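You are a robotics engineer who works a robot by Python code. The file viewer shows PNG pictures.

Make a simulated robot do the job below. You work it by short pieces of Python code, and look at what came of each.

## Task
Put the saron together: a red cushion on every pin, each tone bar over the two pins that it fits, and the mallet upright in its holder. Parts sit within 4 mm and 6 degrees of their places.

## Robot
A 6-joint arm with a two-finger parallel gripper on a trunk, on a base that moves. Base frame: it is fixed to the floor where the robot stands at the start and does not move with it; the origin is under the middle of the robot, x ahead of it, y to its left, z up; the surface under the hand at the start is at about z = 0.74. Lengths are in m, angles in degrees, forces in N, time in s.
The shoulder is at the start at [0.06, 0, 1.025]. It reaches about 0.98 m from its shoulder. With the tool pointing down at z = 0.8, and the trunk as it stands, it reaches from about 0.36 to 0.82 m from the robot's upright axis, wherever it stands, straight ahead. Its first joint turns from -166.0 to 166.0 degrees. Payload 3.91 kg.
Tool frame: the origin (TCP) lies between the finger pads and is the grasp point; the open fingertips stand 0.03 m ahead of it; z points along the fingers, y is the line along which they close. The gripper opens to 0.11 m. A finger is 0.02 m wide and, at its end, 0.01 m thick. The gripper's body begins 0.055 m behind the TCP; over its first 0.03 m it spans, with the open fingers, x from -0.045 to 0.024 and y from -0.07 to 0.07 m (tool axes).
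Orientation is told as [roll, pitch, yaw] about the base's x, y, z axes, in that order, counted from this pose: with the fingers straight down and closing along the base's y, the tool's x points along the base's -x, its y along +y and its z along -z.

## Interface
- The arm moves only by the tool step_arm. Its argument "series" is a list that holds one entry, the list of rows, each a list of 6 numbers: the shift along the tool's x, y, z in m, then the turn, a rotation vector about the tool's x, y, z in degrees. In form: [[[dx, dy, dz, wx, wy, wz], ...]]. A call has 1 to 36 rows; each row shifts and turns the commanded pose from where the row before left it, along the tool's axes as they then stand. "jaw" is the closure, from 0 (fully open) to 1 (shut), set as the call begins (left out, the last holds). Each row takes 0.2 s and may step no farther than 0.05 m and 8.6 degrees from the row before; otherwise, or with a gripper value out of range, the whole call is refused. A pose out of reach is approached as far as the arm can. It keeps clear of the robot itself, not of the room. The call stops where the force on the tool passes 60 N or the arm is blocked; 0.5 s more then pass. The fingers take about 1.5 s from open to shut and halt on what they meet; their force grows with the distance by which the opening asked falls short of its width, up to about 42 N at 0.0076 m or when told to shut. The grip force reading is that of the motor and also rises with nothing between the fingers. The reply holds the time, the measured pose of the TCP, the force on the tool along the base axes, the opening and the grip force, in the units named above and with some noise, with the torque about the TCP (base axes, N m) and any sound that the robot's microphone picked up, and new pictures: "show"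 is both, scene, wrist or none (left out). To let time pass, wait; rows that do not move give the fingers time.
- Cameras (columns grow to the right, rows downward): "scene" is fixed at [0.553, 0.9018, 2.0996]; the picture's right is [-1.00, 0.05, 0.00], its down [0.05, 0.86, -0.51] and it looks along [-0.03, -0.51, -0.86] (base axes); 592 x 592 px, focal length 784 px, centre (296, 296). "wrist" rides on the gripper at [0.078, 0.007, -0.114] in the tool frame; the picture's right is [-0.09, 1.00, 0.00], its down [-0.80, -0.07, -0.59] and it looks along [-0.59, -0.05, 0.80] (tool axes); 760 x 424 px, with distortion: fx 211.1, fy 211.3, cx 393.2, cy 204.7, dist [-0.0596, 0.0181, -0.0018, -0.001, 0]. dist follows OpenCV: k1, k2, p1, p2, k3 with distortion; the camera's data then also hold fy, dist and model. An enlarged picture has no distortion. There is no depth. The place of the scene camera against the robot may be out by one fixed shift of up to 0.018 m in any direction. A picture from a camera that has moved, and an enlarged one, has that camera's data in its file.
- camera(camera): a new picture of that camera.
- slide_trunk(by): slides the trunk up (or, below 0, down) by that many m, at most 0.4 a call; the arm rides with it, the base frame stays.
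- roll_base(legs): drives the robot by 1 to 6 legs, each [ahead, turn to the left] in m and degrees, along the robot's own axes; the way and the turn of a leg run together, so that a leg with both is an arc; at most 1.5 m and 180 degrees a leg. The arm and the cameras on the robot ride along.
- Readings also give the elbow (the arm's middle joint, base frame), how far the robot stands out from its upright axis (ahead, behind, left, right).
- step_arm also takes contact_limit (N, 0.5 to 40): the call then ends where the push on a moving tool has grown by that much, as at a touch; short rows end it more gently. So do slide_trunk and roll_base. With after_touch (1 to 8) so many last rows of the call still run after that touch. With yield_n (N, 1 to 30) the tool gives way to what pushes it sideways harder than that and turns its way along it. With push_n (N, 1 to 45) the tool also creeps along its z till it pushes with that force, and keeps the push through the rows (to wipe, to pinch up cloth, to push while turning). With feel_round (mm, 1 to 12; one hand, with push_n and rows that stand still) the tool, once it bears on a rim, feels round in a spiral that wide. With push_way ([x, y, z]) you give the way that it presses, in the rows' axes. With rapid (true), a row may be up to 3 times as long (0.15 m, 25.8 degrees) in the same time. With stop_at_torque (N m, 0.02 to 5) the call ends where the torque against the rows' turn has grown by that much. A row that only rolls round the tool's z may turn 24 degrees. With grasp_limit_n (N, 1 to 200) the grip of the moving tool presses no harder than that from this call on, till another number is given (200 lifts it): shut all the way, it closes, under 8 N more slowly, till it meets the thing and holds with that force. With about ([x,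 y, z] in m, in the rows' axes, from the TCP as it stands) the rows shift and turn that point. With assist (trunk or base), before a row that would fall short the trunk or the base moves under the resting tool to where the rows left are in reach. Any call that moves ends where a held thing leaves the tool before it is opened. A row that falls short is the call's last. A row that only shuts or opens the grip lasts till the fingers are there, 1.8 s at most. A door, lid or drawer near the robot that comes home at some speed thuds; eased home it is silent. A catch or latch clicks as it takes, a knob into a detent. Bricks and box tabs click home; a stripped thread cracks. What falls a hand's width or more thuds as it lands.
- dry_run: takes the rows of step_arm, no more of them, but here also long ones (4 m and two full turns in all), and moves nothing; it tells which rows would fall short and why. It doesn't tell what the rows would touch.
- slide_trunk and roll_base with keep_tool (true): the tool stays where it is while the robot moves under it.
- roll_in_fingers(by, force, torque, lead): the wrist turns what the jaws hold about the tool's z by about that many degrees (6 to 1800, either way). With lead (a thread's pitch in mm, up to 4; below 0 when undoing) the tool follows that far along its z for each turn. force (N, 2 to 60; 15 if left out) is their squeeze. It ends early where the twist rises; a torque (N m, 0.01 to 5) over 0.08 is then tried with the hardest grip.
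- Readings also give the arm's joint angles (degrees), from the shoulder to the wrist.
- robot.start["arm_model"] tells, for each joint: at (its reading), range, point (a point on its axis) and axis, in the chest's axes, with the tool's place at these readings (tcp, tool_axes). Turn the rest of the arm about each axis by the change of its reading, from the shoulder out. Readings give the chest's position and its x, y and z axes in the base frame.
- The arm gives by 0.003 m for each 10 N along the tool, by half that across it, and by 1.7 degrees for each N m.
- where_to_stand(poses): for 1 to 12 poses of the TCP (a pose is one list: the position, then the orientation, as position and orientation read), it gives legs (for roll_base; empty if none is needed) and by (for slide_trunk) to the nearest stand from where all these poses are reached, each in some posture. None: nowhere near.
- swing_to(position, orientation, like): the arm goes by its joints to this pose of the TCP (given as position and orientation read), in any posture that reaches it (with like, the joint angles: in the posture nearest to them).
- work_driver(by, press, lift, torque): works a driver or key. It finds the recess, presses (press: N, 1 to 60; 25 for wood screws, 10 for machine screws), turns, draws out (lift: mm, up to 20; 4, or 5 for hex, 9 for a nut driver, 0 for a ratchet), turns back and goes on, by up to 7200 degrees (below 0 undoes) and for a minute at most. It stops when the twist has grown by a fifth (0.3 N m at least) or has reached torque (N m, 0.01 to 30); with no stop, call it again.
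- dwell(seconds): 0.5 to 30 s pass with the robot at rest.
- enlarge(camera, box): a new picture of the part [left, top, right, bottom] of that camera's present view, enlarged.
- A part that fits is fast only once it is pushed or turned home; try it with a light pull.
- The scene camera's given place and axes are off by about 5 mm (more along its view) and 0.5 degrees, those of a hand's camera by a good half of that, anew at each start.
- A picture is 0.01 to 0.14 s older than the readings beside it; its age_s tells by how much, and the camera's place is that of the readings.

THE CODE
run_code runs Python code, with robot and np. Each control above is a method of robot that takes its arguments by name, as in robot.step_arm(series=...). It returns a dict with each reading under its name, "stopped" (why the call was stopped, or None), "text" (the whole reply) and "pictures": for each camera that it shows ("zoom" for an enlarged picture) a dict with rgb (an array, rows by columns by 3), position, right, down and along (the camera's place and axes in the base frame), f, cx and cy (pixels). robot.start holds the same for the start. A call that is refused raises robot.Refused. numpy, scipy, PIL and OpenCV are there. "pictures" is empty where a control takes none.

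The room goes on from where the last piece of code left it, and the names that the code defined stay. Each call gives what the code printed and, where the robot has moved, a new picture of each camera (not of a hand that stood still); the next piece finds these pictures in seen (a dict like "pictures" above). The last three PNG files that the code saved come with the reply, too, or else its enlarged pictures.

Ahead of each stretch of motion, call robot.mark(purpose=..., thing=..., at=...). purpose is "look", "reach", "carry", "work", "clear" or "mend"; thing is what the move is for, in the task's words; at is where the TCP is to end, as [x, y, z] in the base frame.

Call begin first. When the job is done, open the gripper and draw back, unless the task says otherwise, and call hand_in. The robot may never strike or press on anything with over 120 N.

Request:
begin()

```text
The code runs in /workdir/runs/start0.
time: 0.0
position: [0.3651, -0.209, 1.0762]
orientation: [0.1, 0.0, -0.1]
force: [-0.7, 0.5, 0.8]
ft_torque: [0.03, 0.02, 0.0]
width: 0.1098
grasp_force: 0.0
joint angles: [34.5, -1.7, 0.0, 120.3, 0.0, 61.4, -34.5]
elbow: [0.0818, -0.0139, 1.4278]
trunk travel left (down, up): [-0.45, 0.16]
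robot x, y, heading: [0.0009, -0.0023, -0.0]
stands out: [0.421, 0.26, 0.263, 0.279]
chest position: [-0.0002, -0.0001, 1.0239]
chest axes: [[1.0, 0.0001, 0.0], [-0.0001, 1.0, 0.0], [0.0, 0.0, 1.0]]
at 0 s; pictures: scene, wrist
```

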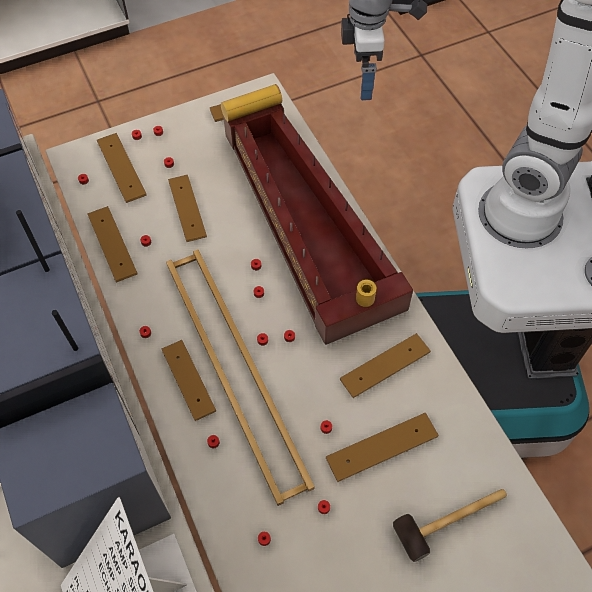

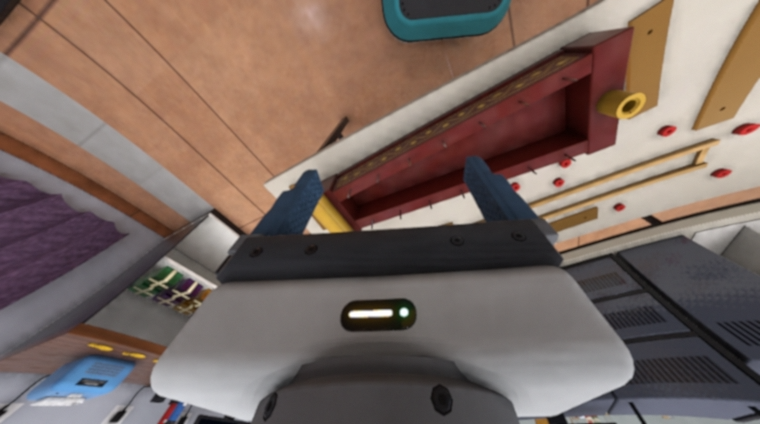

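```python
print(robot.start.keys())
for k,v in robot.start.items():
    if k not in('pictures',): print(k, v)
for k,v in robot.start['pictures'].items():
    print(k,{a:(b if a!='rgb' else b.shape) for a,b in v.items()})
from PIL import Image
Z={}
for n,box in {'a':[190,70,340,220],'b':[270,200,420,350],'c':[60,100,230,270]}.items():
    r=robot.enlarge(camera='scene',box=box)
    Z[n]=r['pictures']['zoom']
    print({a:(b if a!='rgb' else b.shape) for a,b in Z[n].items()})
```

```text
dict_keys(['stopped', 'text', 'time', 'position', 'orientation', 'force', 'ft_torque', 'width', 'grasp_force', 'joint angles', 'elbow', 'trunk travel left (down, up)', 'robot x, y, heading', 'stands out', 'chest position', 'chest axes', 'pictures', 'arm_model'])
stopped None
text time: 0.0
position: [0.3651, -0.209, 1.0762]
orientation: [0.1, 0.0, -0.1]
force: [-0.7, 0.5, 0.8]
ft_torque: [0.03, 0.02, 0.0]
width: 0.1098
grasp_force: 0.0
joint angles: [34.5, -1.7, 0.0, 120.3, 0.0, 61.4, -34.5]
elbow: [0.0818, -0.0139, 1.4278]
trunk travel left (down, up): [-0.45, 0.16]
robot x, y, heading: [0.0009, -0.0023, -0.0]
stands out: [0.421, 0.26, 0.263, 0.279]
chest position: [-0.0002, -0.0001, 1.0239]
chest axes: [[1.0, 0.0001, 0.0], [-0.0001, 1.0, 0.0], [0.0, 0.0, 1.0]]
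time 0.0
position [0.3651, -0.209, 1.0762]
orientation [0.1, 0.0, -0.1]
force [-0.7, 0.5, 0.8]
ft_torque [0.03, 0.02, 0.0]
width 0.1098
grasp_force 0.0
joint angles [34.5, -1.7, 0.0, 120.3, 0.0, 61.4, -34.5]
elbow [0.0818, -0.0139, 1.4278]
trunk travel left (down, up) [-0.45, 0.16]
robot x, y, heading [0.0009, -0.0023, -0.0]
stands out [0.421, 0.26, 0.263, 0.279]
chest position [-0.0002, -0.0001, 1.0239]
chest axes [[1.0, 0.0001, 0.0], [-0.0001, 1.0, 0.0], [0.0, 0.0, 1.0]]
arm_model {'at': [34.49, -1.67, 0.0, 120.31, -0.01, 61.36, -34.49], 'range': [[-164.0, 164.0], [-84.0, 118.0], [0.0, 0.0], [2.0, 147.0], [-164.0, 164.0], [-115.0, 115.0], [-172.0, 172.0]], 'point': [[0.06, 0.0, -0.1598], [0.06, 0.0, 0.0002], [0.0571, 0.002, 0.1201], [0.0815, -0.0148, 0.4011], [0.1821, -0.0839, 0.3775], [0.3641, -0.2089, 0.2569], [0.3641, -0.2089, 0.1869]], 'axis': [[0.0, 0.0, -1.0], [0.5662, 0.8242, 0.0], [0.0, 0.0, 0.0], [0.5662, 0.8242, 0.0], [0.7234, -0.4969, -0.4794], [0.5662, 0.8243, -0.0001], [0.0, 0.0, -1.0]], 'slides': [False, False, False, False, False, False, False], 'tcp': [0.3641, -0.2089, 0.0519], 'tool_axes': [[-1.0, 0.0, 0.0], [0.0, 1.0, 0.0], [0.0, 0.0, -1.0]]}
scene {'position': array([0.553 , 0.9018, 2.0996]), 'right': array([-0.9985,  0.0548,  0.    ]), 'down': array([ 0.0472,  0.8612, -0.5061]), 'along': array([-0.0277, -0.5053, -0.8625]), 'f': 784.2, 'cx': 296.0, 'cy': 296.0, 'age_s': 0.02, 'rgb': (592, 592, 3)}
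wrist {'position': array([ 0.2846, -0.2021,  1.1902]), 'right': array([0.0868, 0.9962, 0.0012]), 'down': array([ 0.801 , -0.0705,  0.5946]), 'along': array([ 0.5924, -0.0506, -0.8041]), 'f': 211.1, 'cx': 393.2, 'cy': 204.7, 'fy': 211.3, 'dist': array([-0.0596,  0.0181, -0.0018, -0.001 ,  0.    ]), 'model': 'radial', 'age_s': 0.014, 'rgb': (424, 760, 3)}
{'position': array([0.553 , 0.9018, 2.0996]), 'right': array([-0.9985,  0.0548,  0.    ]), 'down': array([ 0.0472,  0.8612, -0.5061]), 'along': array([-0.0277, -0.5053, -0.8625]), 'f': 3095.2, 'cx': 418.3, 'cy': 891.9, 'age_s': 0.02, 'rgb': (592, 592, 3)}
{'position': array([0.553 , 0.9018, 2.0996]), 'right': array([-0.9985,  0.0548,  0.    ]), 'down': array([ 0.0472,  0.8612, -0.5061]), 'along': array([-0.0277, -0.5053, -0.8625]), 'f': 3095.2, 'cx': 102.6, 'cy': 378.9, 'age_s': 0.02, 'rgb': (592, 592, 3)}
{'position': array([0.553 , 0.9018, 2.0996]), 'right': array([-0.9985,  0.0548,  0.    ]), 'down': array([ 0.0472,  0.8612, -0.5061]), 'along': array([-0.0277, -0.5053, -0.8625]), 'f': 2731.0, 'cx': 821.8, 'cy': 682.5, 'age_s': 0.02, 'rgb': (592, 592, 3)}
at 0 s; pictures: 002_zoom.png, 003_zoom.png, 004_zoom.png
```

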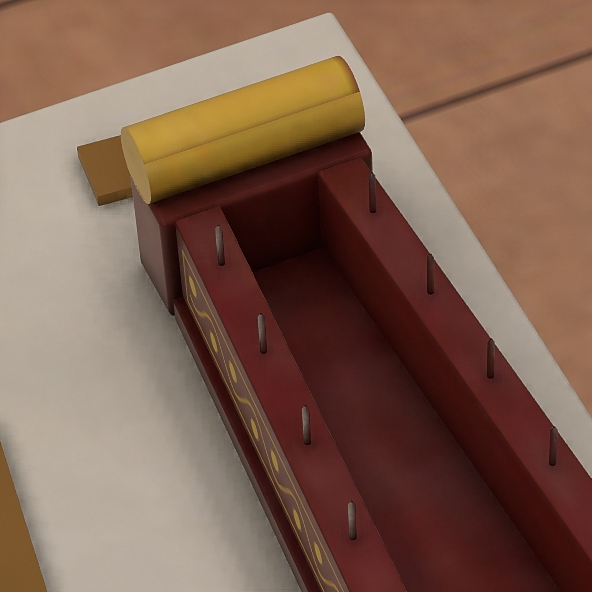

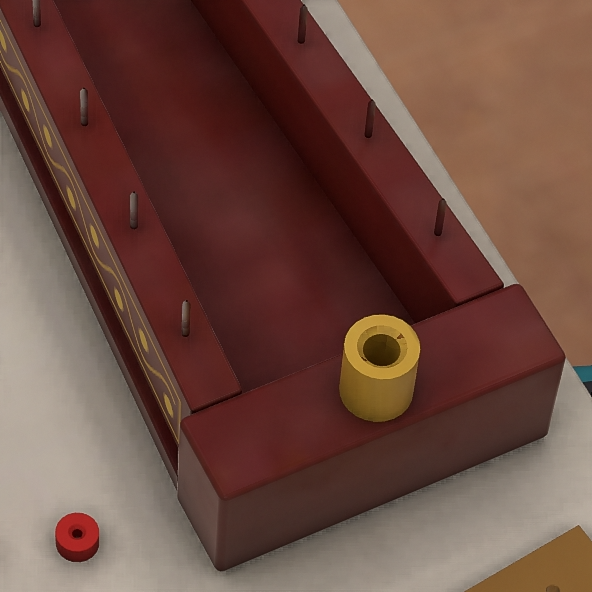

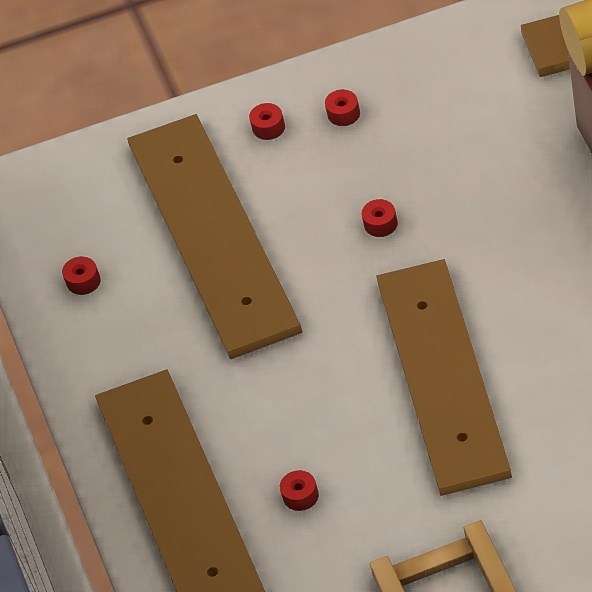

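```python
import cv2, os
print(os.getcwd())
def mosaic(x0=0,y0=50,nx=6,ny=6,s=98,cam='scene'):
    # returns mosaic at 6x
    K=6
    W=592*K
    M=np.zeros((W,W,3),np.uint8)
    for j in range(ny):
        for i in range(nx):
            l=min(x0+i*(s-4),592-s); t=min(y0+j*(s-4),592-s)
            z=robot.enlarge(camera=cam,box=[l,t,l+s,t+s])['pictures']['zoom']
            k=z['f']/784.2
            # mosaic cam: f=784.2*K, c=296*K ; pixel-centre convention assumed continuous
            a=K/k
            A=np.array([[a,0,296*K-a*(z['cx']-0.5)-0.5],[0,a,296*K-a*(z['cy']-0.5)-0.5]])
            w=cv2.warpAffine(z['rgb'],A,(W,W),flags=cv2.INTER_CUBIC)
            m=np.zeros((592,592),np.uint8); m[5:-5,5:-5]=1
            m=cv2.warpAffine(m,A,(W,W),flags=cv2.INTER_NEAREST)>0
            M[m]=w[m]
    return M,z
M0,z=mosaic()
print({a:(b if a!='rgb' else b.shape) for a,b in z.items()})
Image.fromarray(M0).save('M0.png')
Image.fromarray(M0[350:1350,1150:2150]).save('a.png')
Image.fromarray(M0[1100:2100,1550:2550]).save('b.png')
Image.fromarray(cv2.resize(M0,(1184,1184),interpolation=cv2.INTER_AREA)).save('c.png')
```

```text
/workdir/runs/start0
{'position': array([0.553 , 0.9018, 2.0996]), 'right': array([-0.9985,  0.0548,  0.    ]), 'down': array([ 0.0472,  0.8612, -0.5061]), 'along': array([-0.0277, -0.5053, -0.8625]), 'f': 4737.5, 'cx': -1051.1, 'cy': -1196.1, 'age_s': 0.02, 'rgb': (592, 592, 3)}
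at 0 s; pictures: a.png, b.png, c.png
```

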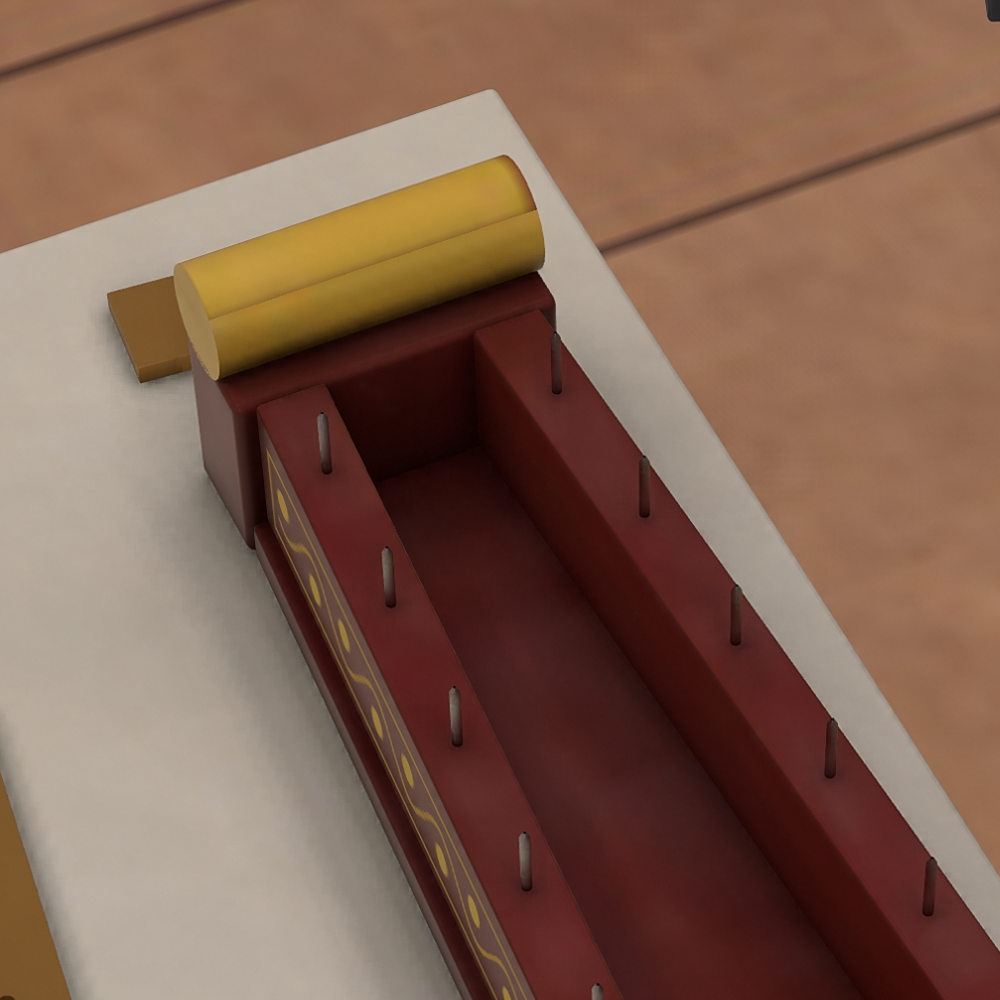

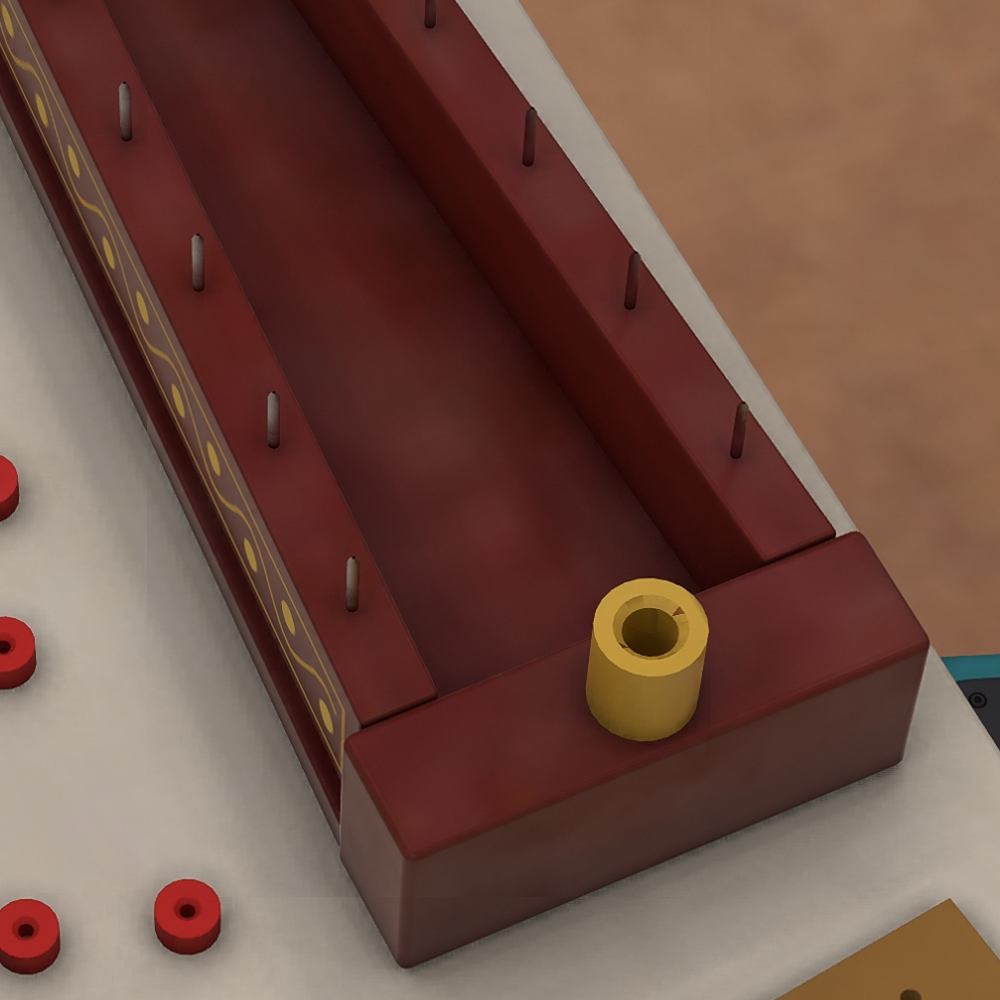

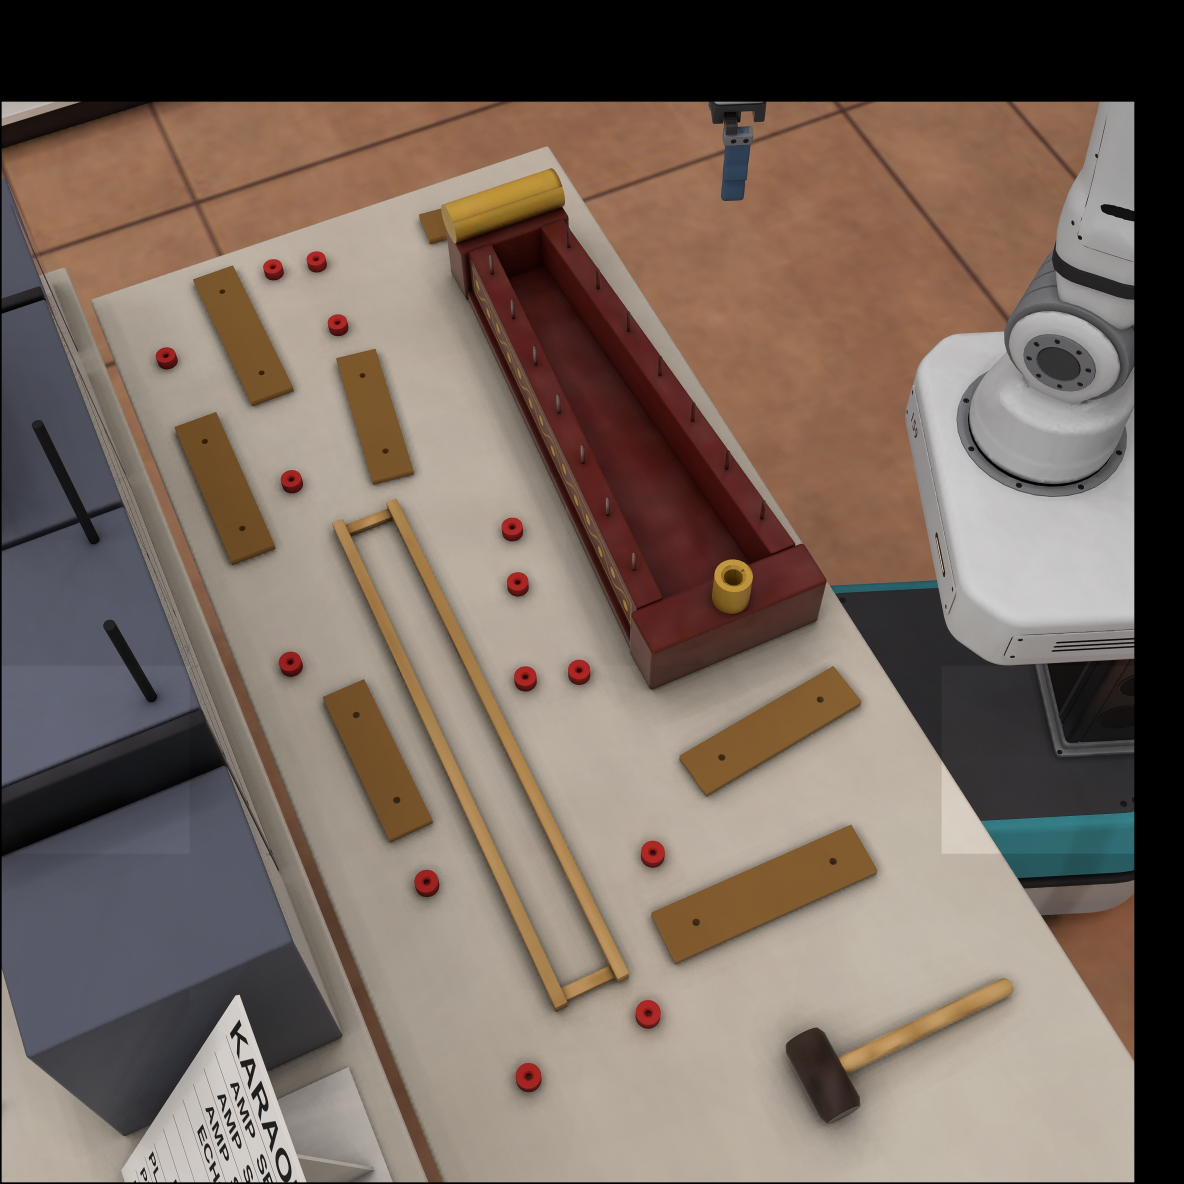

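```python
W0={}
for n,box in {'a':[300,130,460,250],'b':[440,30,660,200],'c':[560,60,760,240]}.items():
    r=robot.enlarge(camera='wrist',box=box)
    W0[n]=r['pictures']['zoom']
    print({a:(b if a!='rgb' else b.shape) for a,b in W0[n].items()})
```

```text
{'position': array([ 0.2846, -0.2021,  1.1902]), 'right': array([0.0868, 0.9962, 0.0012]), 'down': array([ 0.801 , -0.0705,  0.5946]), 'along': array([ 0.5924, -0.0506, -0.8041]), 'f': 731.6, 'cx': 426.6, 'cy': 262.2, 'age_s': 0.014, 'rgb': (422, 760, 3)}
{'position': array([ 0.2846, -0.2021,  1.1902]), 'right': array([0.0868, 0.9962, 0.0012]), 'down': array([ 0.801 , -0.0705,  0.5946]), 'along': array([ 0.5924, -0.0506, -0.8041]), 'f': 499.4, 'cx': -8.9, 'cy': 431.5, 'age_s': 0.014, 'rgb': (422, 760, 3)}
{'position': array([ 0.2846, -0.2021,  1.1902]), 'right': array([0.0868, 0.9962, 0.0012]), 'down': array([ 0.801 , -0.0705,  0.5946]), 'along': array([ 0.5924, -0.0506, -0.8041]), 'f': 471.6, 'cx': -179.4, 'cy': 336.8, 'age_s': 0.014, 'rgb': (422, 760, 3)}
at 0 s; pictures: 041_zoom.png, 042_zoom.png, 043_zoom.png
```

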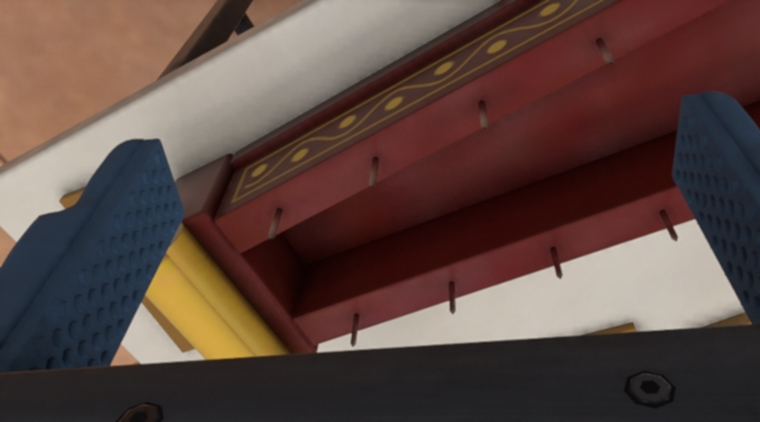

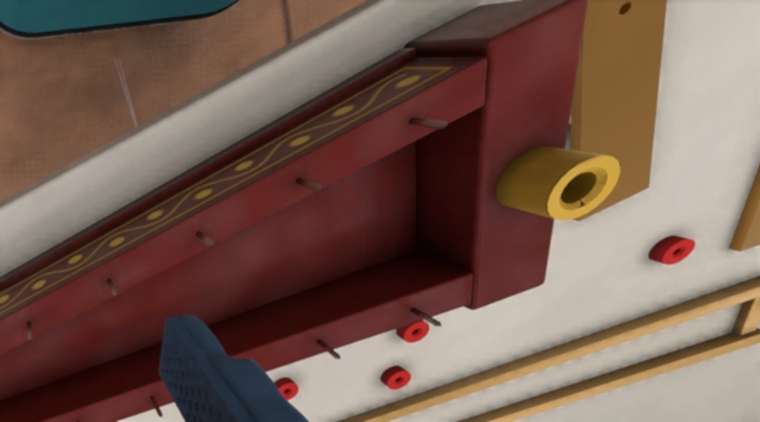

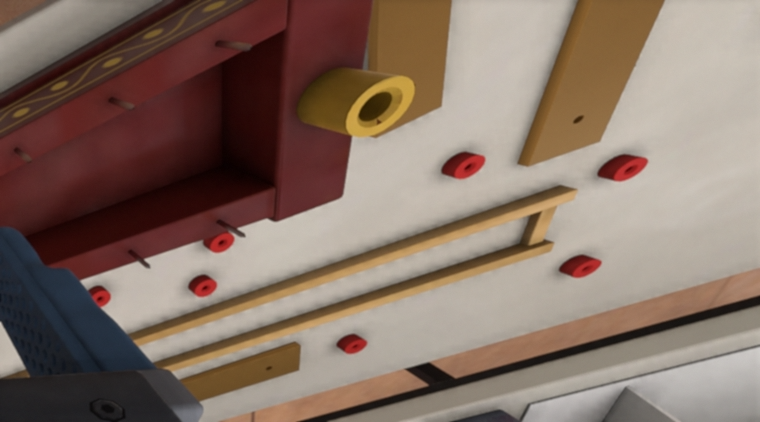

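```python
from scipy import ndimage as ndi
from scipy.spatial.transform import Rotation as Rot
from scipy.optimize import least_squares
np.set_printoptions(precision=4,suppress=True,linewidth=150)
def camaxes(c):
    R=np.array([c['right'],c['down'],c['along']],float)
    u,s,vt=np.linalg.svd(R); return u@vt
def ray(c,u,v):
    # u,v in array-index coords (pixel centre = integer)
    R=camaxes(c)
    x=(u+0.5-c['cx'])/c['f']; y=(v+0.5-c['cy'])/c.get('fy',c['f'])
    if 'dist' in c:
        p=cv2.undistortPoints(np.array([[[x,y]]]),np.eye(3),np.array(c['dist']))[0,0]; x,y=p
    d=R.T@np.array([x,y,1.]); return np.array(c['position'],float),d/np.linalg.norm(d)
def onz(c,u,v,z):
    o,d=ray(c,u,v); return o+d*(z-o[2])/d[2]
def proj(c,P):
    R=camaxes(c); P=np.atleast_2d(P); q=(P-c['position'])@R.T
    if 'dist' in c:
        p,_=cv2.projectPoints(q,np.zeros(3),np.zeros(3),np.eye(3),np.array(c['dist'])); p=p[:,0]
    else: p=q[:,:2]/q[:,2:]
    return np.squeeze(np.c_[p[:,0]*c['f']+c['cx']-0.5,p[:,1]*c.get('fy',c['f'])+c['cy']-0.5])
def tri(rays):
    A=np.zeros((3,3));b=np.zeros(3)
    for o,d in rays:
        m=np.eye(3)-np.outer(d,d);A+=m;b+=m@o
    p=np.linalg.solve(A,b)
    return p,[np.linalg.norm(np.cross(p-o,d)) for o,d in rays]
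S0=robot.start['pictures']['scene']
MC={k:S0[k] for k in('position','right','down','along')}; MC.update(f=784.2*6,cx=296*6,cy=296*6)
f=M0.astype(float)
red=(f[...,0]>110)&(f[...,0]>2.6*f[...,1])&(f[...,0]>2.6*f[...,2])
lab,n=ndi.label(red)
cush=[]
for i,s in enumerate(ndi.find_objects(lab)):
    m=lab[s]==i+1
    if 600<m.sum()<6000 and s[1].stop-s[1].start<90 and s[1].stop-s[1].start>45:
        cush.append(((s[1].start+s[1].stop)//2,(s[0].start+s[0].stop)//2)); print(cush[-1],m.sum(),s[1].stop-s[1].start,s[0].stop-s[0].start)
def montage(img,pts,h=50,k=2,cols=7):
    ts=[cv2.resize(img[int(y)-h:int(y)+h,int(x)-h:int(x)+h],None,fx=k,fy=k,interpolation=cv2.INTER_CUBIC) for x,y in pts]
    while len(ts)%cols: ts.append(np.zeros_like(ts[0]))
    return np.vstack([np.hstack(ts[i:i+cols]) for i in range(0,len(ts),cols)])
Image.fromarray(montage(M0,cush,50,3,5)).save('a.png')
pinpx=[(1474,793),(1539,928),(1606,1066),(1675,1211),(1748,1362),(1823,1519),(1902,1683),(1706,713),(1794,837),(1886,965),(1981,1098),(2080,1236),(2182,1380),(2289,1530)]
Image.fromarray(montage(M0,pinpx,40,2,7)).save('b.png')
Image.fromarray(M0[2800:3500,2250:3150]).save('c.png')
```

```text
(948, 776) 1790 56 44
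(818, 800) 1804 56 44
(1012, 966) 1900 57 45
(496, 1065) 1924 59 46
(873, 1436) 2262 62 51
(1536, 1580) 2453 63 54
(1553, 1745) 2628 64 56
(870, 1984) 2694 66 59
(1737, 2009) 2891 66 59
(1576, 2029) 2910 66 60
(1958, 2557) 3542 71 68
(1279, 2644) 3517 72 68
(1944, 3038) 4145 75 75
(1585, 3228) 4320 76 78
at 0 s; pictures: a.png, b.png, c.png
```

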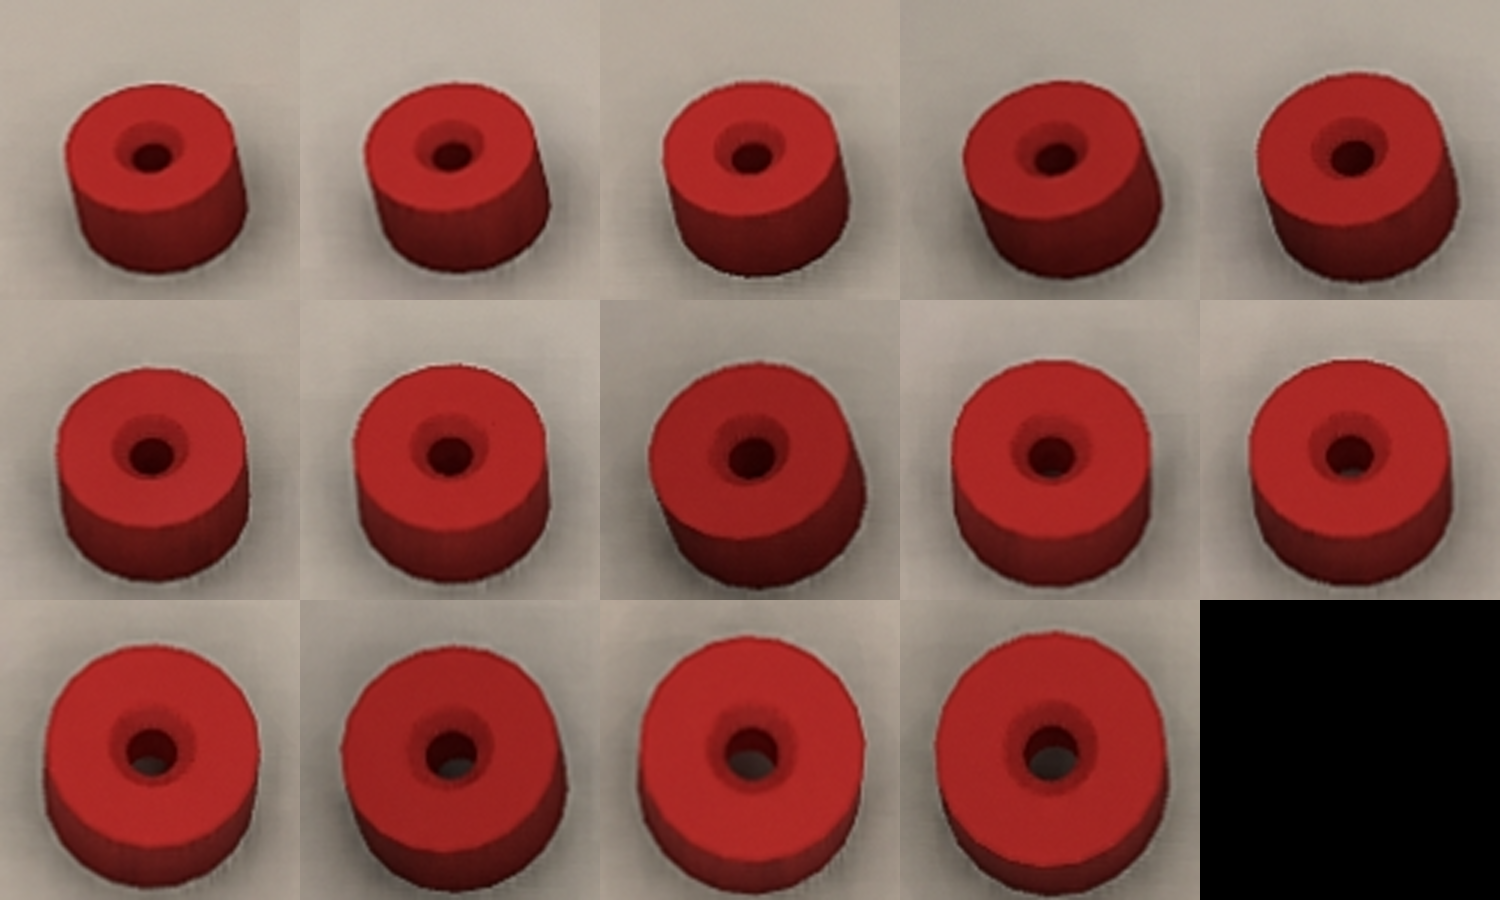

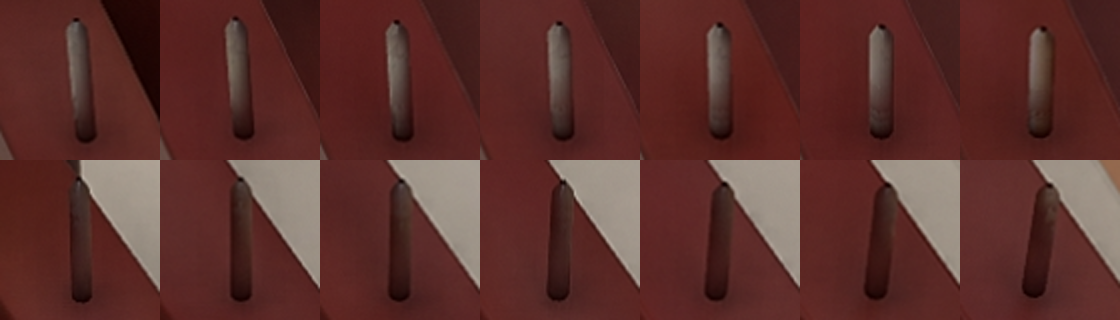

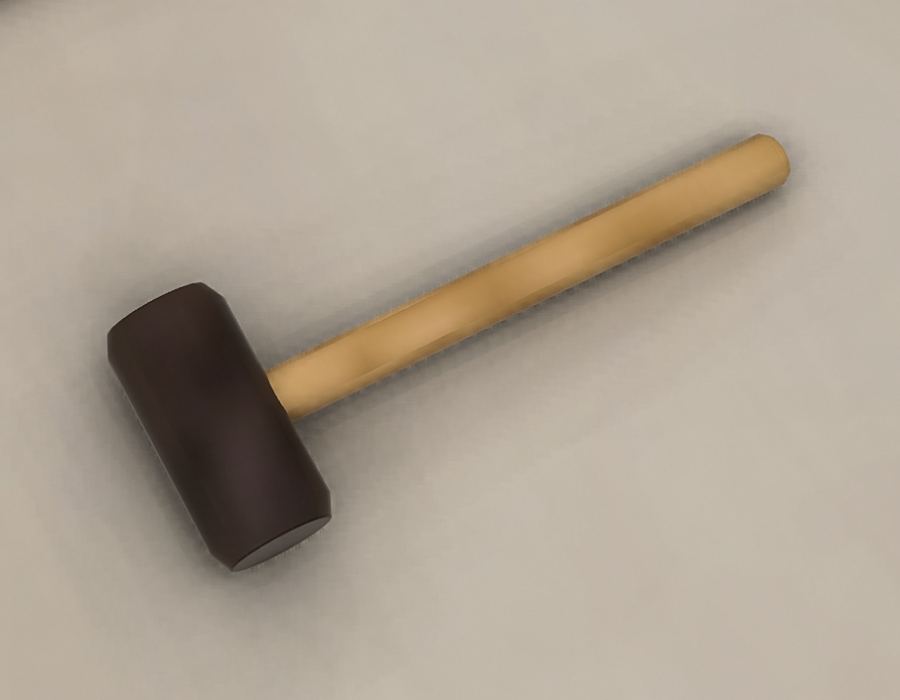

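```python
tips=[(76,20),(235,19),(397,22),(559,22),(720,25),(881,26),(1044,29),(78,179),(240,179),(402,181),(563,182),(725,185),(888,186),(1050,186)]
bases=[(86,133),(244,132),(403,133),(563,132),(721,130),(881,130),(1040,129),(82,294),(241,293),(399,293),(558,292),(716,292),(875,291),(1034,289)]
def unm(L):
    return np.array([((x%160-0.5)/2-40+pinpx[i][0],(y%160-0.5)/2-40+pinpx[i][1]) for i,(x,y) in enumerate(L)])
tipS=unm(tips); baseS=unm(bases)
# wrist triangulation
pairs={0:('a',353,345),1:('a',452,312),2:('a',560,277),3:('a',675,240),7:('a',271,238),8:('a',372,185),9:('a',484,127),10:('a',609,63),13:('b',446,125),12:('b',324,189),6:('b',440,325),5:('b',339,357)}
for i,(n,u,v) in pairs.items():
    print(i,tri([ray(MC,*tipS[i]),ray(W0[n],u,v)]))
print('cush',tri([ray(MC,1737,2008),ray(W0['c'],221,243)]),tri([ray(MC,1958,2556),ray(W0['c'],467,167)]),tri([ray(MC,1585,3227),ray(W0['c'],583,267)]))
print('holder',tri([ray(MC,1550+651,1100+627),ray(W0['c'],381,106)]))
```

```text
0 (array([ 0.6017, -0.2724,  0.8351]), [np.float64(0.007903794546173949), np.float64(0.007903794546173674)])
1 (array([ 0.5807, -0.2073,  0.8344]), [np.float64(0.006879116996802515), np.float64(0.006879116996802649)])
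2 (array([ 0.5589, -0.141 ,  0.8353]), [np.float64(0.0056919405447535985), np.float64(0.005691940544753695)])
3 (array([ 0.5374, -0.0752,  0.8363]), [np.float64(0.004775469393624215), np.float64(0.004775469393624183)])
7 (array([ 0.5167, -0.3094,  0.8311]), [np.float64(0.007433502883919579), np.float64(0.007433502883919794)])
8 (array([ 0.4877, -0.247 ,  0.8299]), [np.float64(0.005951727791606014), np.float64(0.005951727791606115)])
9 (array([ 0.4583, -0.1836,  0.83  ]), [np.float64(0.004649760067678012), np.float64(0.0046497600676780795)])
10 (array([ 0.4289, -0.12  ,  0.8312]), [np.float64(0.003295471360116643), np.float64(0.0032954713601167514)])
13 (array([0.3397, 0.07  , 0.8376]), [np.float64(0.0005462915099796469), np.float64(0.0005462915099795759)])
12 (array([0.3693, 0.0082, 0.8365]), [np.float64(0.00031091052598134725), np.float64(0.0003109105259813001)])
6 (array([0.4714, 0.1224, 0.8404]), [np.float64(0.0016713822422687872), np.float64(0.0016713822422689112)])
5 (array([0.4932, 0.0568, 0.8385]), [np.float64(0.0021527634448551694), np.float64(0.002152763444855086)])
cush (array([0.5289, 0.1924, 0.7426]), [np.float64(0.002490395429281148), np.float64(0.0024903954292810945)]) (array([0.4697, 0.3859, 0.745 ]), [np.float64(0.0006566735857040011), np.float64(0.0006566735857038391)]) (array([0.59  , 0.5804, 0.7473]), [np.float64(0.0008424398889637836), np.float64(0.0008424398889638734)])
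holder (array([0.3797, 0.1603, 0.8511]), [np.float64(0.0006981694200598663), np.float64(0.0006981694200598829)])
at 0 s; pictures: none, as the robot has not moved
```

```python
zt=0.74
for i,c in enumerate(cush): print('c',i,onz(MC,c[0],c[1]-2,zt+0.012))
barholes={'A':[(222,291),(261,373)],'B':[(362,375),(385,451)],'C':[(205,441),(242,528)],'D':[(356,715),(397,800)],'E':[(721,757),(820,699)],'F':[(696,922),(833,861)]}
g=M0.astype(float).sum(2)
BH={}
for k,v in barholes.items():
    ps=[]
    for x,y in v:
        x*=3;y*=3;x+=1;y+=1
        w=g[y-20:y+21,x-20:x+21]; bg=np.median(w); m=np.clip((bg-w)/(bg-w.min()),0,1)>0.4
        cy,cx=ndi.center_of_mass(m); ps.append((x-20+cx,y-20+cy)); 
    BH[k]=np.array(ps)
    P=[onz(MC,*p,zt+0.008) for p in ps]
    d=P[1]-P[0]
    print(k,P,'mid',(P[0]+P[1])/2,'dist',np.linalg.norm(d),'ang',np.degrees(np.arctan2(d[1],d[0])), 'area',m.sum())
for i in range(7):
    a=onz(MC,*baseS[i],0.81);b=onz(MC,*baseS[i+7],0.81);d=a-b
    print(i,a,b,np.linalg.norm(d),np.degrees(np.arctan2(d[1],d[0])), onz(MC,*tipS[i],0.84),onz(MC,*tipS[i+7],0.84))
for n,p in {'tabNR':(548,147),'tabFR':(93,299),'tabNL':(1133,1060),'tabFL':(425,1180),'frame1':(337,521),'frame2':(395,500),'frame3':(560,1008),'frame4':(627,975),'malhead':(822,1075),'malend':(1010,986),'case1':(652,688),'case2':(816,620),'case3':(468,298),'hid':(419,214),'hid2':(430,241)}.items():
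    print(n,onz(MC,p[0]*3,p[1]*3,zt))
```

```text
c 0 [ 0.7991 -0.3449  0.752 ]
c 1 [ 0.8478 -0.3355  0.752 ]
c 2 [ 0.7723 -0.2503  0.752 ]
c 3 [ 0.9588 -0.2139  0.752 ]
c 4 [ 0.8147 -0.042   0.752 ]
c 5 [0.5868 0.03   0.752 ]
c 6 [0.5831 0.0957 0.752 ]
c 7 [0.8066 0.1736 0.752 ]
c 8 [0.5268 0.1981 0.752 ]
c 9 [0.579  0.2025 0.752 ]
c 10 [0.4695 0.3884 0.752 ]
c 11 [0.6748 0.4047 0.752 ]
c 12 [0.4844 0.5337 0.752 ]
c 13 [0.5891 0.5815 0.752 ]
A [array([ 0.9036, -0.3042,  0.748 ]), array([ 0.8535, -0.1858,  0.748 ])] mid [ 0.8785 -0.245   0.748 ] dist 0.1285571009239579 ang 112.97404853566476 area 201
B [array([ 0.7438, -0.1763,  0.748 ]), array([ 0.7177, -0.074 ,  0.748 ])] mid [ 0.7307 -0.1252  0.748 ] dist 0.1055959195041996 ang 104.33644795459045 area 222
C [array([ 0.9088, -0.097 ,  0.748 ]), array([0.8629, 0.0151, 0.748 ])] mid [ 0.8858 -0.041   0.748 ] dist 0.12114056118147774 ang 112.23110127830803 area 245
D [array([0.7419, 0.2335, 0.748 ]), array([0.7025, 0.3234, 0.748 ])] mid [0.7222 0.2785 0.748 ] dist 0.0981552569486515 ang 113.68150318706012 area 340
E [array([0.3975, 0.2969, 0.748 ]), array([0.2972, 0.2416, 0.748 ])] mid [0.3474 0.2692 0.748 ] dist 0.11457148075670985 ang -151.125662641022 area 297
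F [array([0.4357, 0.4551, 0.748 ]), array([0.3066, 0.405 , 0.748 ])] mid [0.3712 0.43   0.748 ] dist 0.13846401743442924 ang -158.79087204685885 area 357
0 [ 0.5973 -0.2591  0.81  ] [ 0.5126 -0.2927  0.81  ] 0.09109409299323364 21.647044652487285 [ 0.5974 -0.2586  0.84  ] [ 0.513  -0.2924  0.84  ]
1 [ 0.5761 -0.1951  0.81  ] [ 0.4841 -0.2321  0.81  ] 0.09913787727883473 21.875199598857105 [ 0.5764 -0.1951  0.84  ] [ 0.4844 -0.232   0.84  ]
2 [ 0.5548 -0.1317  0.81  ] [ 0.4554 -0.1714  0.81  ] 0.10706024046528446 21.76795092242826 [ 0.5549 -0.1318  0.84  ] [ 0.4555 -0.1713  0.84  ]
3 [ 0.5337 -0.0681  0.81  ] [ 0.4267 -0.1109  0.81  ] 0.11520350301739056 21.802644814192984 [ 0.5338 -0.0684  0.84  ] [ 0.427  -0.1108  0.84  ]
4 [ 0.5124 -0.0046  0.81  ] [ 0.398  -0.0501  0.81  ] 0.12311230978212184 21.699388818427046 [ 0.5124 -0.0045  0.84  ] [ 0.3982 -0.0499  0.84  ]
5 [0.4911 0.0593 0.81  ] [0.3694 0.0108 0.81  ] 0.13103231303315444 21.723337060726042 [0.4914 0.059  0.84  ] [0.3695 0.0108 0.84  ]
6 [0.4698 0.1231 0.81  ] [0.3405 0.0717 0.81  ] 0.13916179181196073 21.704821080720237 [0.4698 0.1229 0.84  ] [0.3407 0.0715 0.84  ]
tabNR [ 0.528  -0.5186  0.74  ]
tabFR [ 1.0505 -0.3083  0.74  ]
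tabNL [0.0726 0.5941 0.74  ]
tabFL [0.6773 0.6587 0.74  ]
frame1 [0.7674 0.0062 0.74  ]
frame2 [ 0.7078 -0.0166  0.74  ]
frame3 [0.5599 0.5227 0.74  ]
frame4 [0.4998 0.4969 0.74  ]
malhead [0.3398 0.5921 0.74  ]
malend [0.1655 0.525  0.74  ]
case1 [0.4569 0.2164 0.74  ]
case2 [0.2885 0.1499 0.74  ]
case3 [ 0.6279 -0.2865  0.74  ]
hid [ 0.6832 -0.4179  0.74  ]
hid2 [ 0.6705 -0.3749  0.74  ]
at 0 s; pictures: none, as the robot has not moved
```

```python
r=robot.enlarge(camera='scene',box=[320,10,418,108]); G0=r['pictures']['zoom']
r=robot.enlarge(camera='scene',box=[380,150,592,480])
r=robot.enlarge(camera='wrist',box=[280,0,540,200])
```

```text
at 0 s; pictures: 044_zoom.png, 045_zoom.png, 046_zoom.png
```

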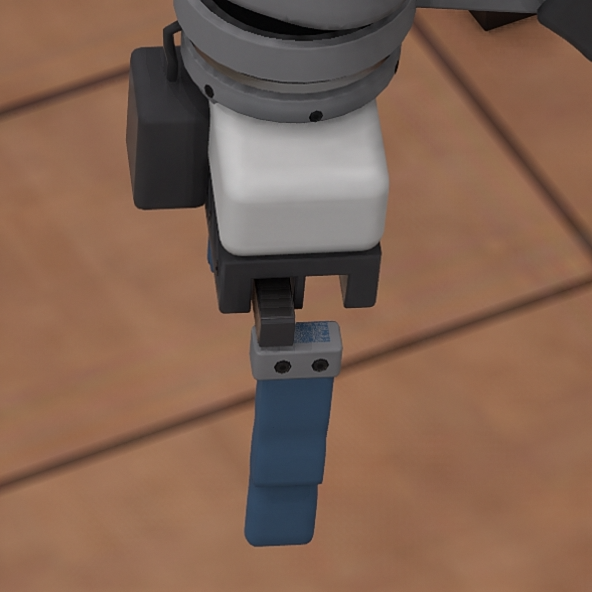

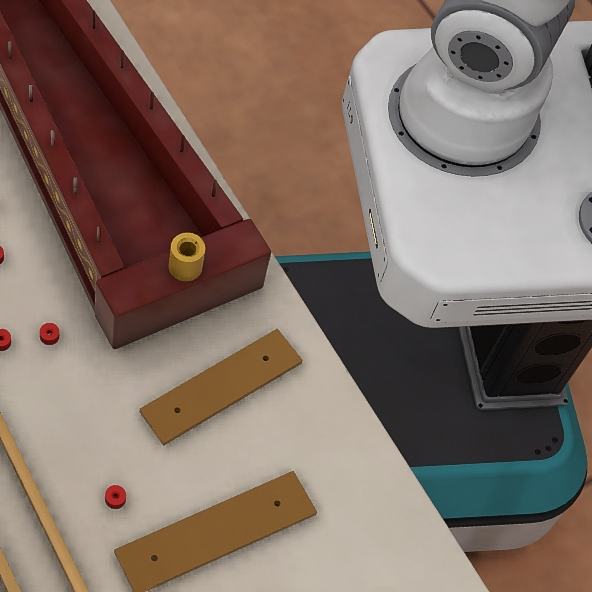

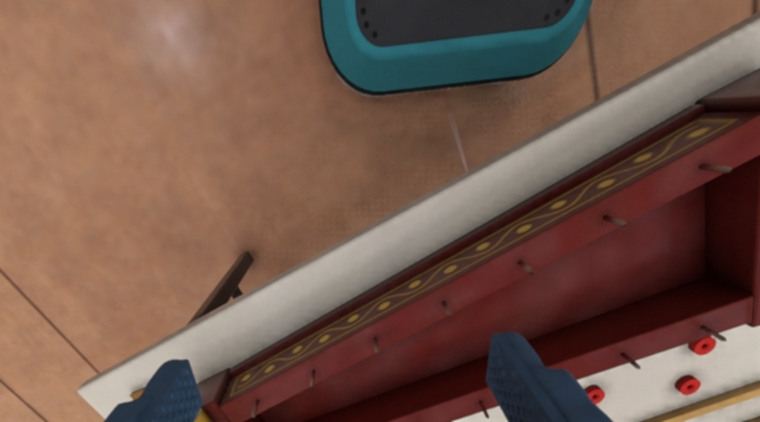

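```python
r=robot.camera(camera='wrist'); print(r.keys()); print(r['text'])
for i in range(3):
    r=robot.camera(camera='wrist'); p=r['pictures']['wrist']; print(p['position'],p['along'],p['right'],r.get('position'))
S=robot.start['pictures']['scene']; Wc=robot.start['pictures']['wrist']
for n,p in {'fr1':(470,168),'fr2':(458,185),'fl1':(472,285),'fl2':(497,305),'l':(590,302),'r':(590,163),'armbase':(521,215)}.items(): print(n,onz(S,*p,0.864))
print('chest bottom', [onz(S,500,332,z) for z in (0.72,0.75,0.78,0.8)])
print('leg foot',onz(Wc,347,118,0.0), 'base front',onz(Wc,400,38,0.15),onz(Wc,500,28,0.15),onz(Wc,385,15,0.15))
am=robot.start['arm_model']
def fk(q):
    T=np.eye(4)
    for i in range(7):
        ax=np.array(am['axis'][i]); 
        if np.linalg.norm(ax)<0.5: continue
        ax=ax/np.linalg.norm(ax); R=Rot.from_rotvec(ax*np.radians(q[i]-am['at'][i])).as_matrix(); p=np.array(am['point'][i])
        A=np.eye(4);A[:3,:3]=R;A[:3,3]=p-R@p; T=T@A
    E=np.eye(4);E[:3,:3]=np.array(am['tool_axes']).T;E[:3,3]=am['tcp']
    return T@E, (T@np.r_[am['point'][5],1])[:3]
for e in (2,10,15,20,30,120,140,147):
    w=fk([0,0,0,e,0,0,0])[1]; print(e,np.linalg.norm(w-[0.06,0,0]))
R0=np.diag([-1.,1,-1])
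def Rof(o): return Rot.from_euler('xyz',o,degrees=True).as_matrix()@R0
def oof(R): return Rot.from_matrix(R@R0.T).as_euler('xyz',degrees=True)
def rows_between(p0,Ra,poses):
    rows=[]
    for p,R in poses:
        rows.append(list(map(float,np.r_[Ra.T@(np.array(p)-p0),Rot.from_matrix(Ra.T@R).as_rotvec(degrees=True)]))); p0=np.array(p);Ra=R
    return rows
cp=np.array(robot.start['position']); cR=Rof([0,0,0])
def dry(poses):
    r=robot.dry_run(series=[rows_between(cp,cR,[(p,Rof(o)) for p,o in poses])]); return r['text']
print(dry([([0.3405,0.0717,0.90],[0,0,22]),([0.3405,0.0717,0.842],[0,0,22])]))
print(dry([([0.589,0.5815,0.85],[0,0,40]),([0.589,0.5815,0.772],[0,0,40])]))
print(dry([([0.8147,-0.042,0.85],[0,0,10]),([0.8147,-0.042,0.772],[0,0,10])]))
print(dry([([0.8066,0.1736,0.85],[0,0,10]),([0.8066,0.1736,0.772],[0,0,10])]))
```

```text
dict_keys(['stopped', 'text', 'taken', 'pictures'])
taken
[ 0.2846 -0.2021  1.1902] [ 0.5924 -0.0506 -0.8041] [0.0868 0.9962 0.0012] None
[ 0.2846 -0.2021  1.1902] [ 0.5924 -0.0506 -0.8041] [0.0868 0.9962 0.0012] None
[ 0.2846 -0.2021  1.1902] [ 0.5924 -0.0506 -0.8041] [0.0868 0.9962 0.0012] None
fr1 [ 0.1451 -0.1009  0.864 ]
fr2 [ 0.1762 -0.0592  0.864 ]
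fl1 [0.1876 0.1733 0.864 ]
fl2 [0.1494 0.2179 0.864 ]
l [-0.0206  0.2209  0.864 ]
r [-0.1001 -0.1005  0.864 ]
armbase [0.0657 0.0207 0.864 ]
chest bottom [array([0.1078, 0.1997, 0.72  ]), array([0.1175, 0.2149, 0.75  ]), array([0.1272, 0.2302, 0.78  ]), array([0.1337, 0.2404, 0.8   ])]
leg foot [ 0.561  -0.4735  0.    ] base front [ 0.2426 -0.1677  0.15  ] [0.2405 0.2231 0.15  ] [ 0.1677 -0.2191  0.15  ]
2 0.77137688512046
10 0.7738331287218785
15 0.7734566894549055
20 0.7716101526720742
30 0.7635237153247267
120 0.45126428492194337
140 0.3355992825564441
147 0.29260396663186333
would fall short: row 2 (row 2: joint 3 at its end (1 is at the shoulder); short by 0.02 m and 0.0 degrees; the last pose is in reach with the trunk moved by -0.05 m; with assist the robot looks for a place from which the rows are in reach)
would fall short: row 1, 2 (row 1: the arm is stretched; short by 0.016 m and 1.0 degrees; no clear posture reaches the last pose from here; it does with the base 0.2 m ahead and 0.0 to the left; it does with the tool turned by [30.0, -3.0, 0.0] degrees about the base axes; with assist the robot looks for a place from which the rows are in reach)
every row is in reach
every row is in reach
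at 0 s; pictures: scene, wrist
```

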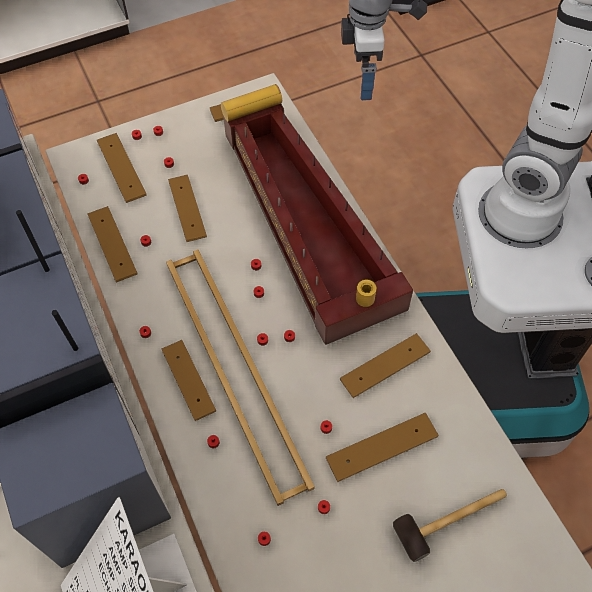

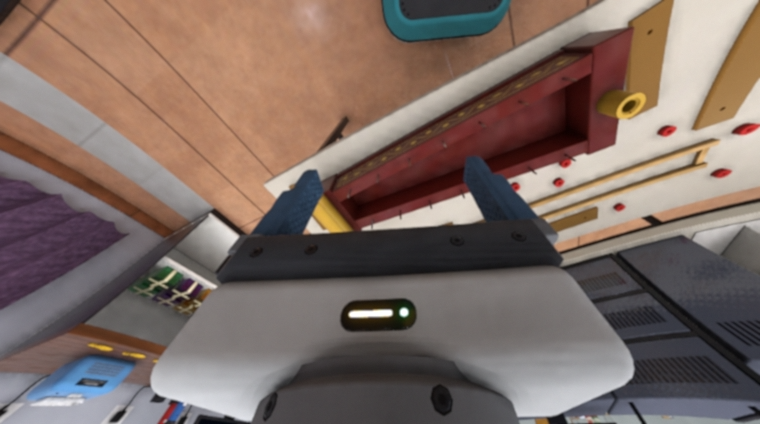

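```python
from scipy.spatial.transform import Slerp
TH=np.radians(21.8); U=np.array([np.cos(TH),np.sin(TH),0]); V=np.array([-np.sin(TH),np.cos(TH),0]); ZZ=np.array([0,0,1.])
def uv(u,v,z): return U*u+V*v+ZZ*z
def touv(p): p=np.asarray(p); return np.stack([p@U,p@V,p@ZZ],-1)
LOG=[]
class St: pass
st=St(); st.p=np.array([0.3645,-0.209,1.076]); st.R=Rof([0,0,0]); st.last=robot.start
def jaw_of(w): return float(np.clip(1-w/0.11,0,1))
def smooth_path(pts,rad=0.04):
    pts=[np.array(p,float) for p in pts]; out=[pts[0]]
    for i in range(1,len(pts)-1):
        a,b,c=pts[i-1],pts[i],pts[i+1]; la=np.linalg.norm(b-a); lc=np.linalg.norm(c-b)
        if la<1e-6 or lc<1e-6: continue
        r=rad[i-1] if hasattr(rad,'__len__') else rad
        ra=min(r,la*(0.5 if i>1 else 0.9)); rc=min(r,lc*(0.5 if i<len(pts)-2 else 0.9))
        s=b+(a-b)/la*ra; e=b+(c-b)/lc*rc
        for t in np.linspace(0,1,15): out.append((1-t)**2*s+2*t*(1-t)*b+t*t*e)
    out.append(pts[-1]); return np.array(out)
def plan(way,R1=None,rad=0.04,vmax=0.045,wmax=7.5,acc=0.016,rot_span=(0,1)):
    P=smooth_path([st.p]+list(way),rad); s=np.r_[0,np.cumsum(np.linalg.norm(np.diff(P,axis=0),axis=1))]; L=s[-1]
    R1=st.R if R1 is None else R1
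    rv=Rot.from_matrix(st.R.T@R1).as_rotvec(); 
    for n in range(1,200):
        k=np.arange(n)+1; v=np.minimum(np.minimum(k-0.4,n+1-k-0.4)*acc,vmax)
        if v.sum()<L: continue
        fr=np.cumsum(v)/v.sum()
        t=np.clip((fr-rot_span[0])/(rot_span[1]-rot_span[0]),0,1)
        if np.max(np.diff(np.r_[0,t]))*np.degrees(np.linalg.norm(rv))<=wmax: break
    return [(np.array([np.interp(f_*L,s,P[:,j]) for j in range(3)]),st.R@Rot.from_rotvec(rv*t_).as_matrix()) for f_,t_ in zip(fr,t)]
def run(poses,pre=0,post=0,quiet=False,**kw):
    rows=[[0.]*6]*pre+rows_between(st.p,st.R,poses)+[[0.]*6]*post
    assert len(rows)<=36,len(rows)
    r=robot.step_arm(series=[rows],**kw)
    if poses: st.p,st.R=np.array(poses[-1][0]),poses[-1][1]
    st.last=r; LOG.append((st.p.copy(),st.R.copy(),{k:v for k,v in r.items() if k!='pictures'}))
    if not quiet: print('t',r['time'],'cmd',st.p,'pos',r['position'],'ori',r['orientation'],'F',r['force'],'w',r['width'],'gf',r['grasp_force'],'stop',r['stopped'])
    if r['stopped']: 
        print(r['text'])
    return r
def check(poses):
    return robot.dry_run(series=[rows_between(st.p,st.R,poses)])['text']
RY=Rof([0,0,21.8])
robot.mark(purpose='reach',thing='red cushion',at=[0.587,0.028,0.773])
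ps=plan([uv(0.42,-0.255,1.0)],RY); print(len(ps),check(ps))
r=run(ps,jaw=jaw_of(0.046),show='wrist'); print(r['text'])
c=r['pictures']['wrist']; print(c['position'],c['right'],c['down'],c['along'])
c=robot.camera(camera='wrist')['pictures']['wrist']; print(c['position'],c['right'],c['down'],c['along'])
```

```text
7 every row is in reach
t 1.9 cmd [ 0.4847 -0.0808  1.    ] pos [0.4845, -0.0792, 1.0024] ori [0.1, -0.1, 21.7] F [0.0, -0.2, -0.5] w 0.0458 gf 0.0 stop None
time: 1.9
position: [0.4845, -0.0792, 1.0024]
orientation: [0.1, -0.1, 21.7]
force: [0.0, -0.2, -0.5]
ft_torque: [-0.02, 0.0, 0.01]
width: 0.0458
grasp_force: 0.0
joint angles: [10.7, 11.9, 0.0, 116.7, 0.1, 51.4, -32.5]
elbow: [0.1754, -0.023, 1.4074]
joints allow a turn about the tool's z of: [200.0, -140.0]
trunk travel left (down, up): [-0.45, 0.16]
robot x, y, heading: [0.0009, -0.0023, -0.0]
stands out: [0.536, 0.26, 0.263, 0.263]
chest position: [-0.0002, 0.0, 1.024]
chest axes: [[1.0, 0.0, 0.0], [0.0, 1.0, -0.0001], [0.0, 0.0001, 1.0]]
[ 0.4092 -0.1017  1.1163] [-0.2897  0.9571  0.0017] [0.7689 0.2316 0.596 ] [ 0.5701  0.174  -0.8029]
[ 0.4092 -0.1017  1.1163] [-0.2897  0.9571  0.0017] [0.7689 0.2316 0.596 ] [ 0.5701  0.174  -0.8029]
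at 2 s; pictures: scene, wrist
```

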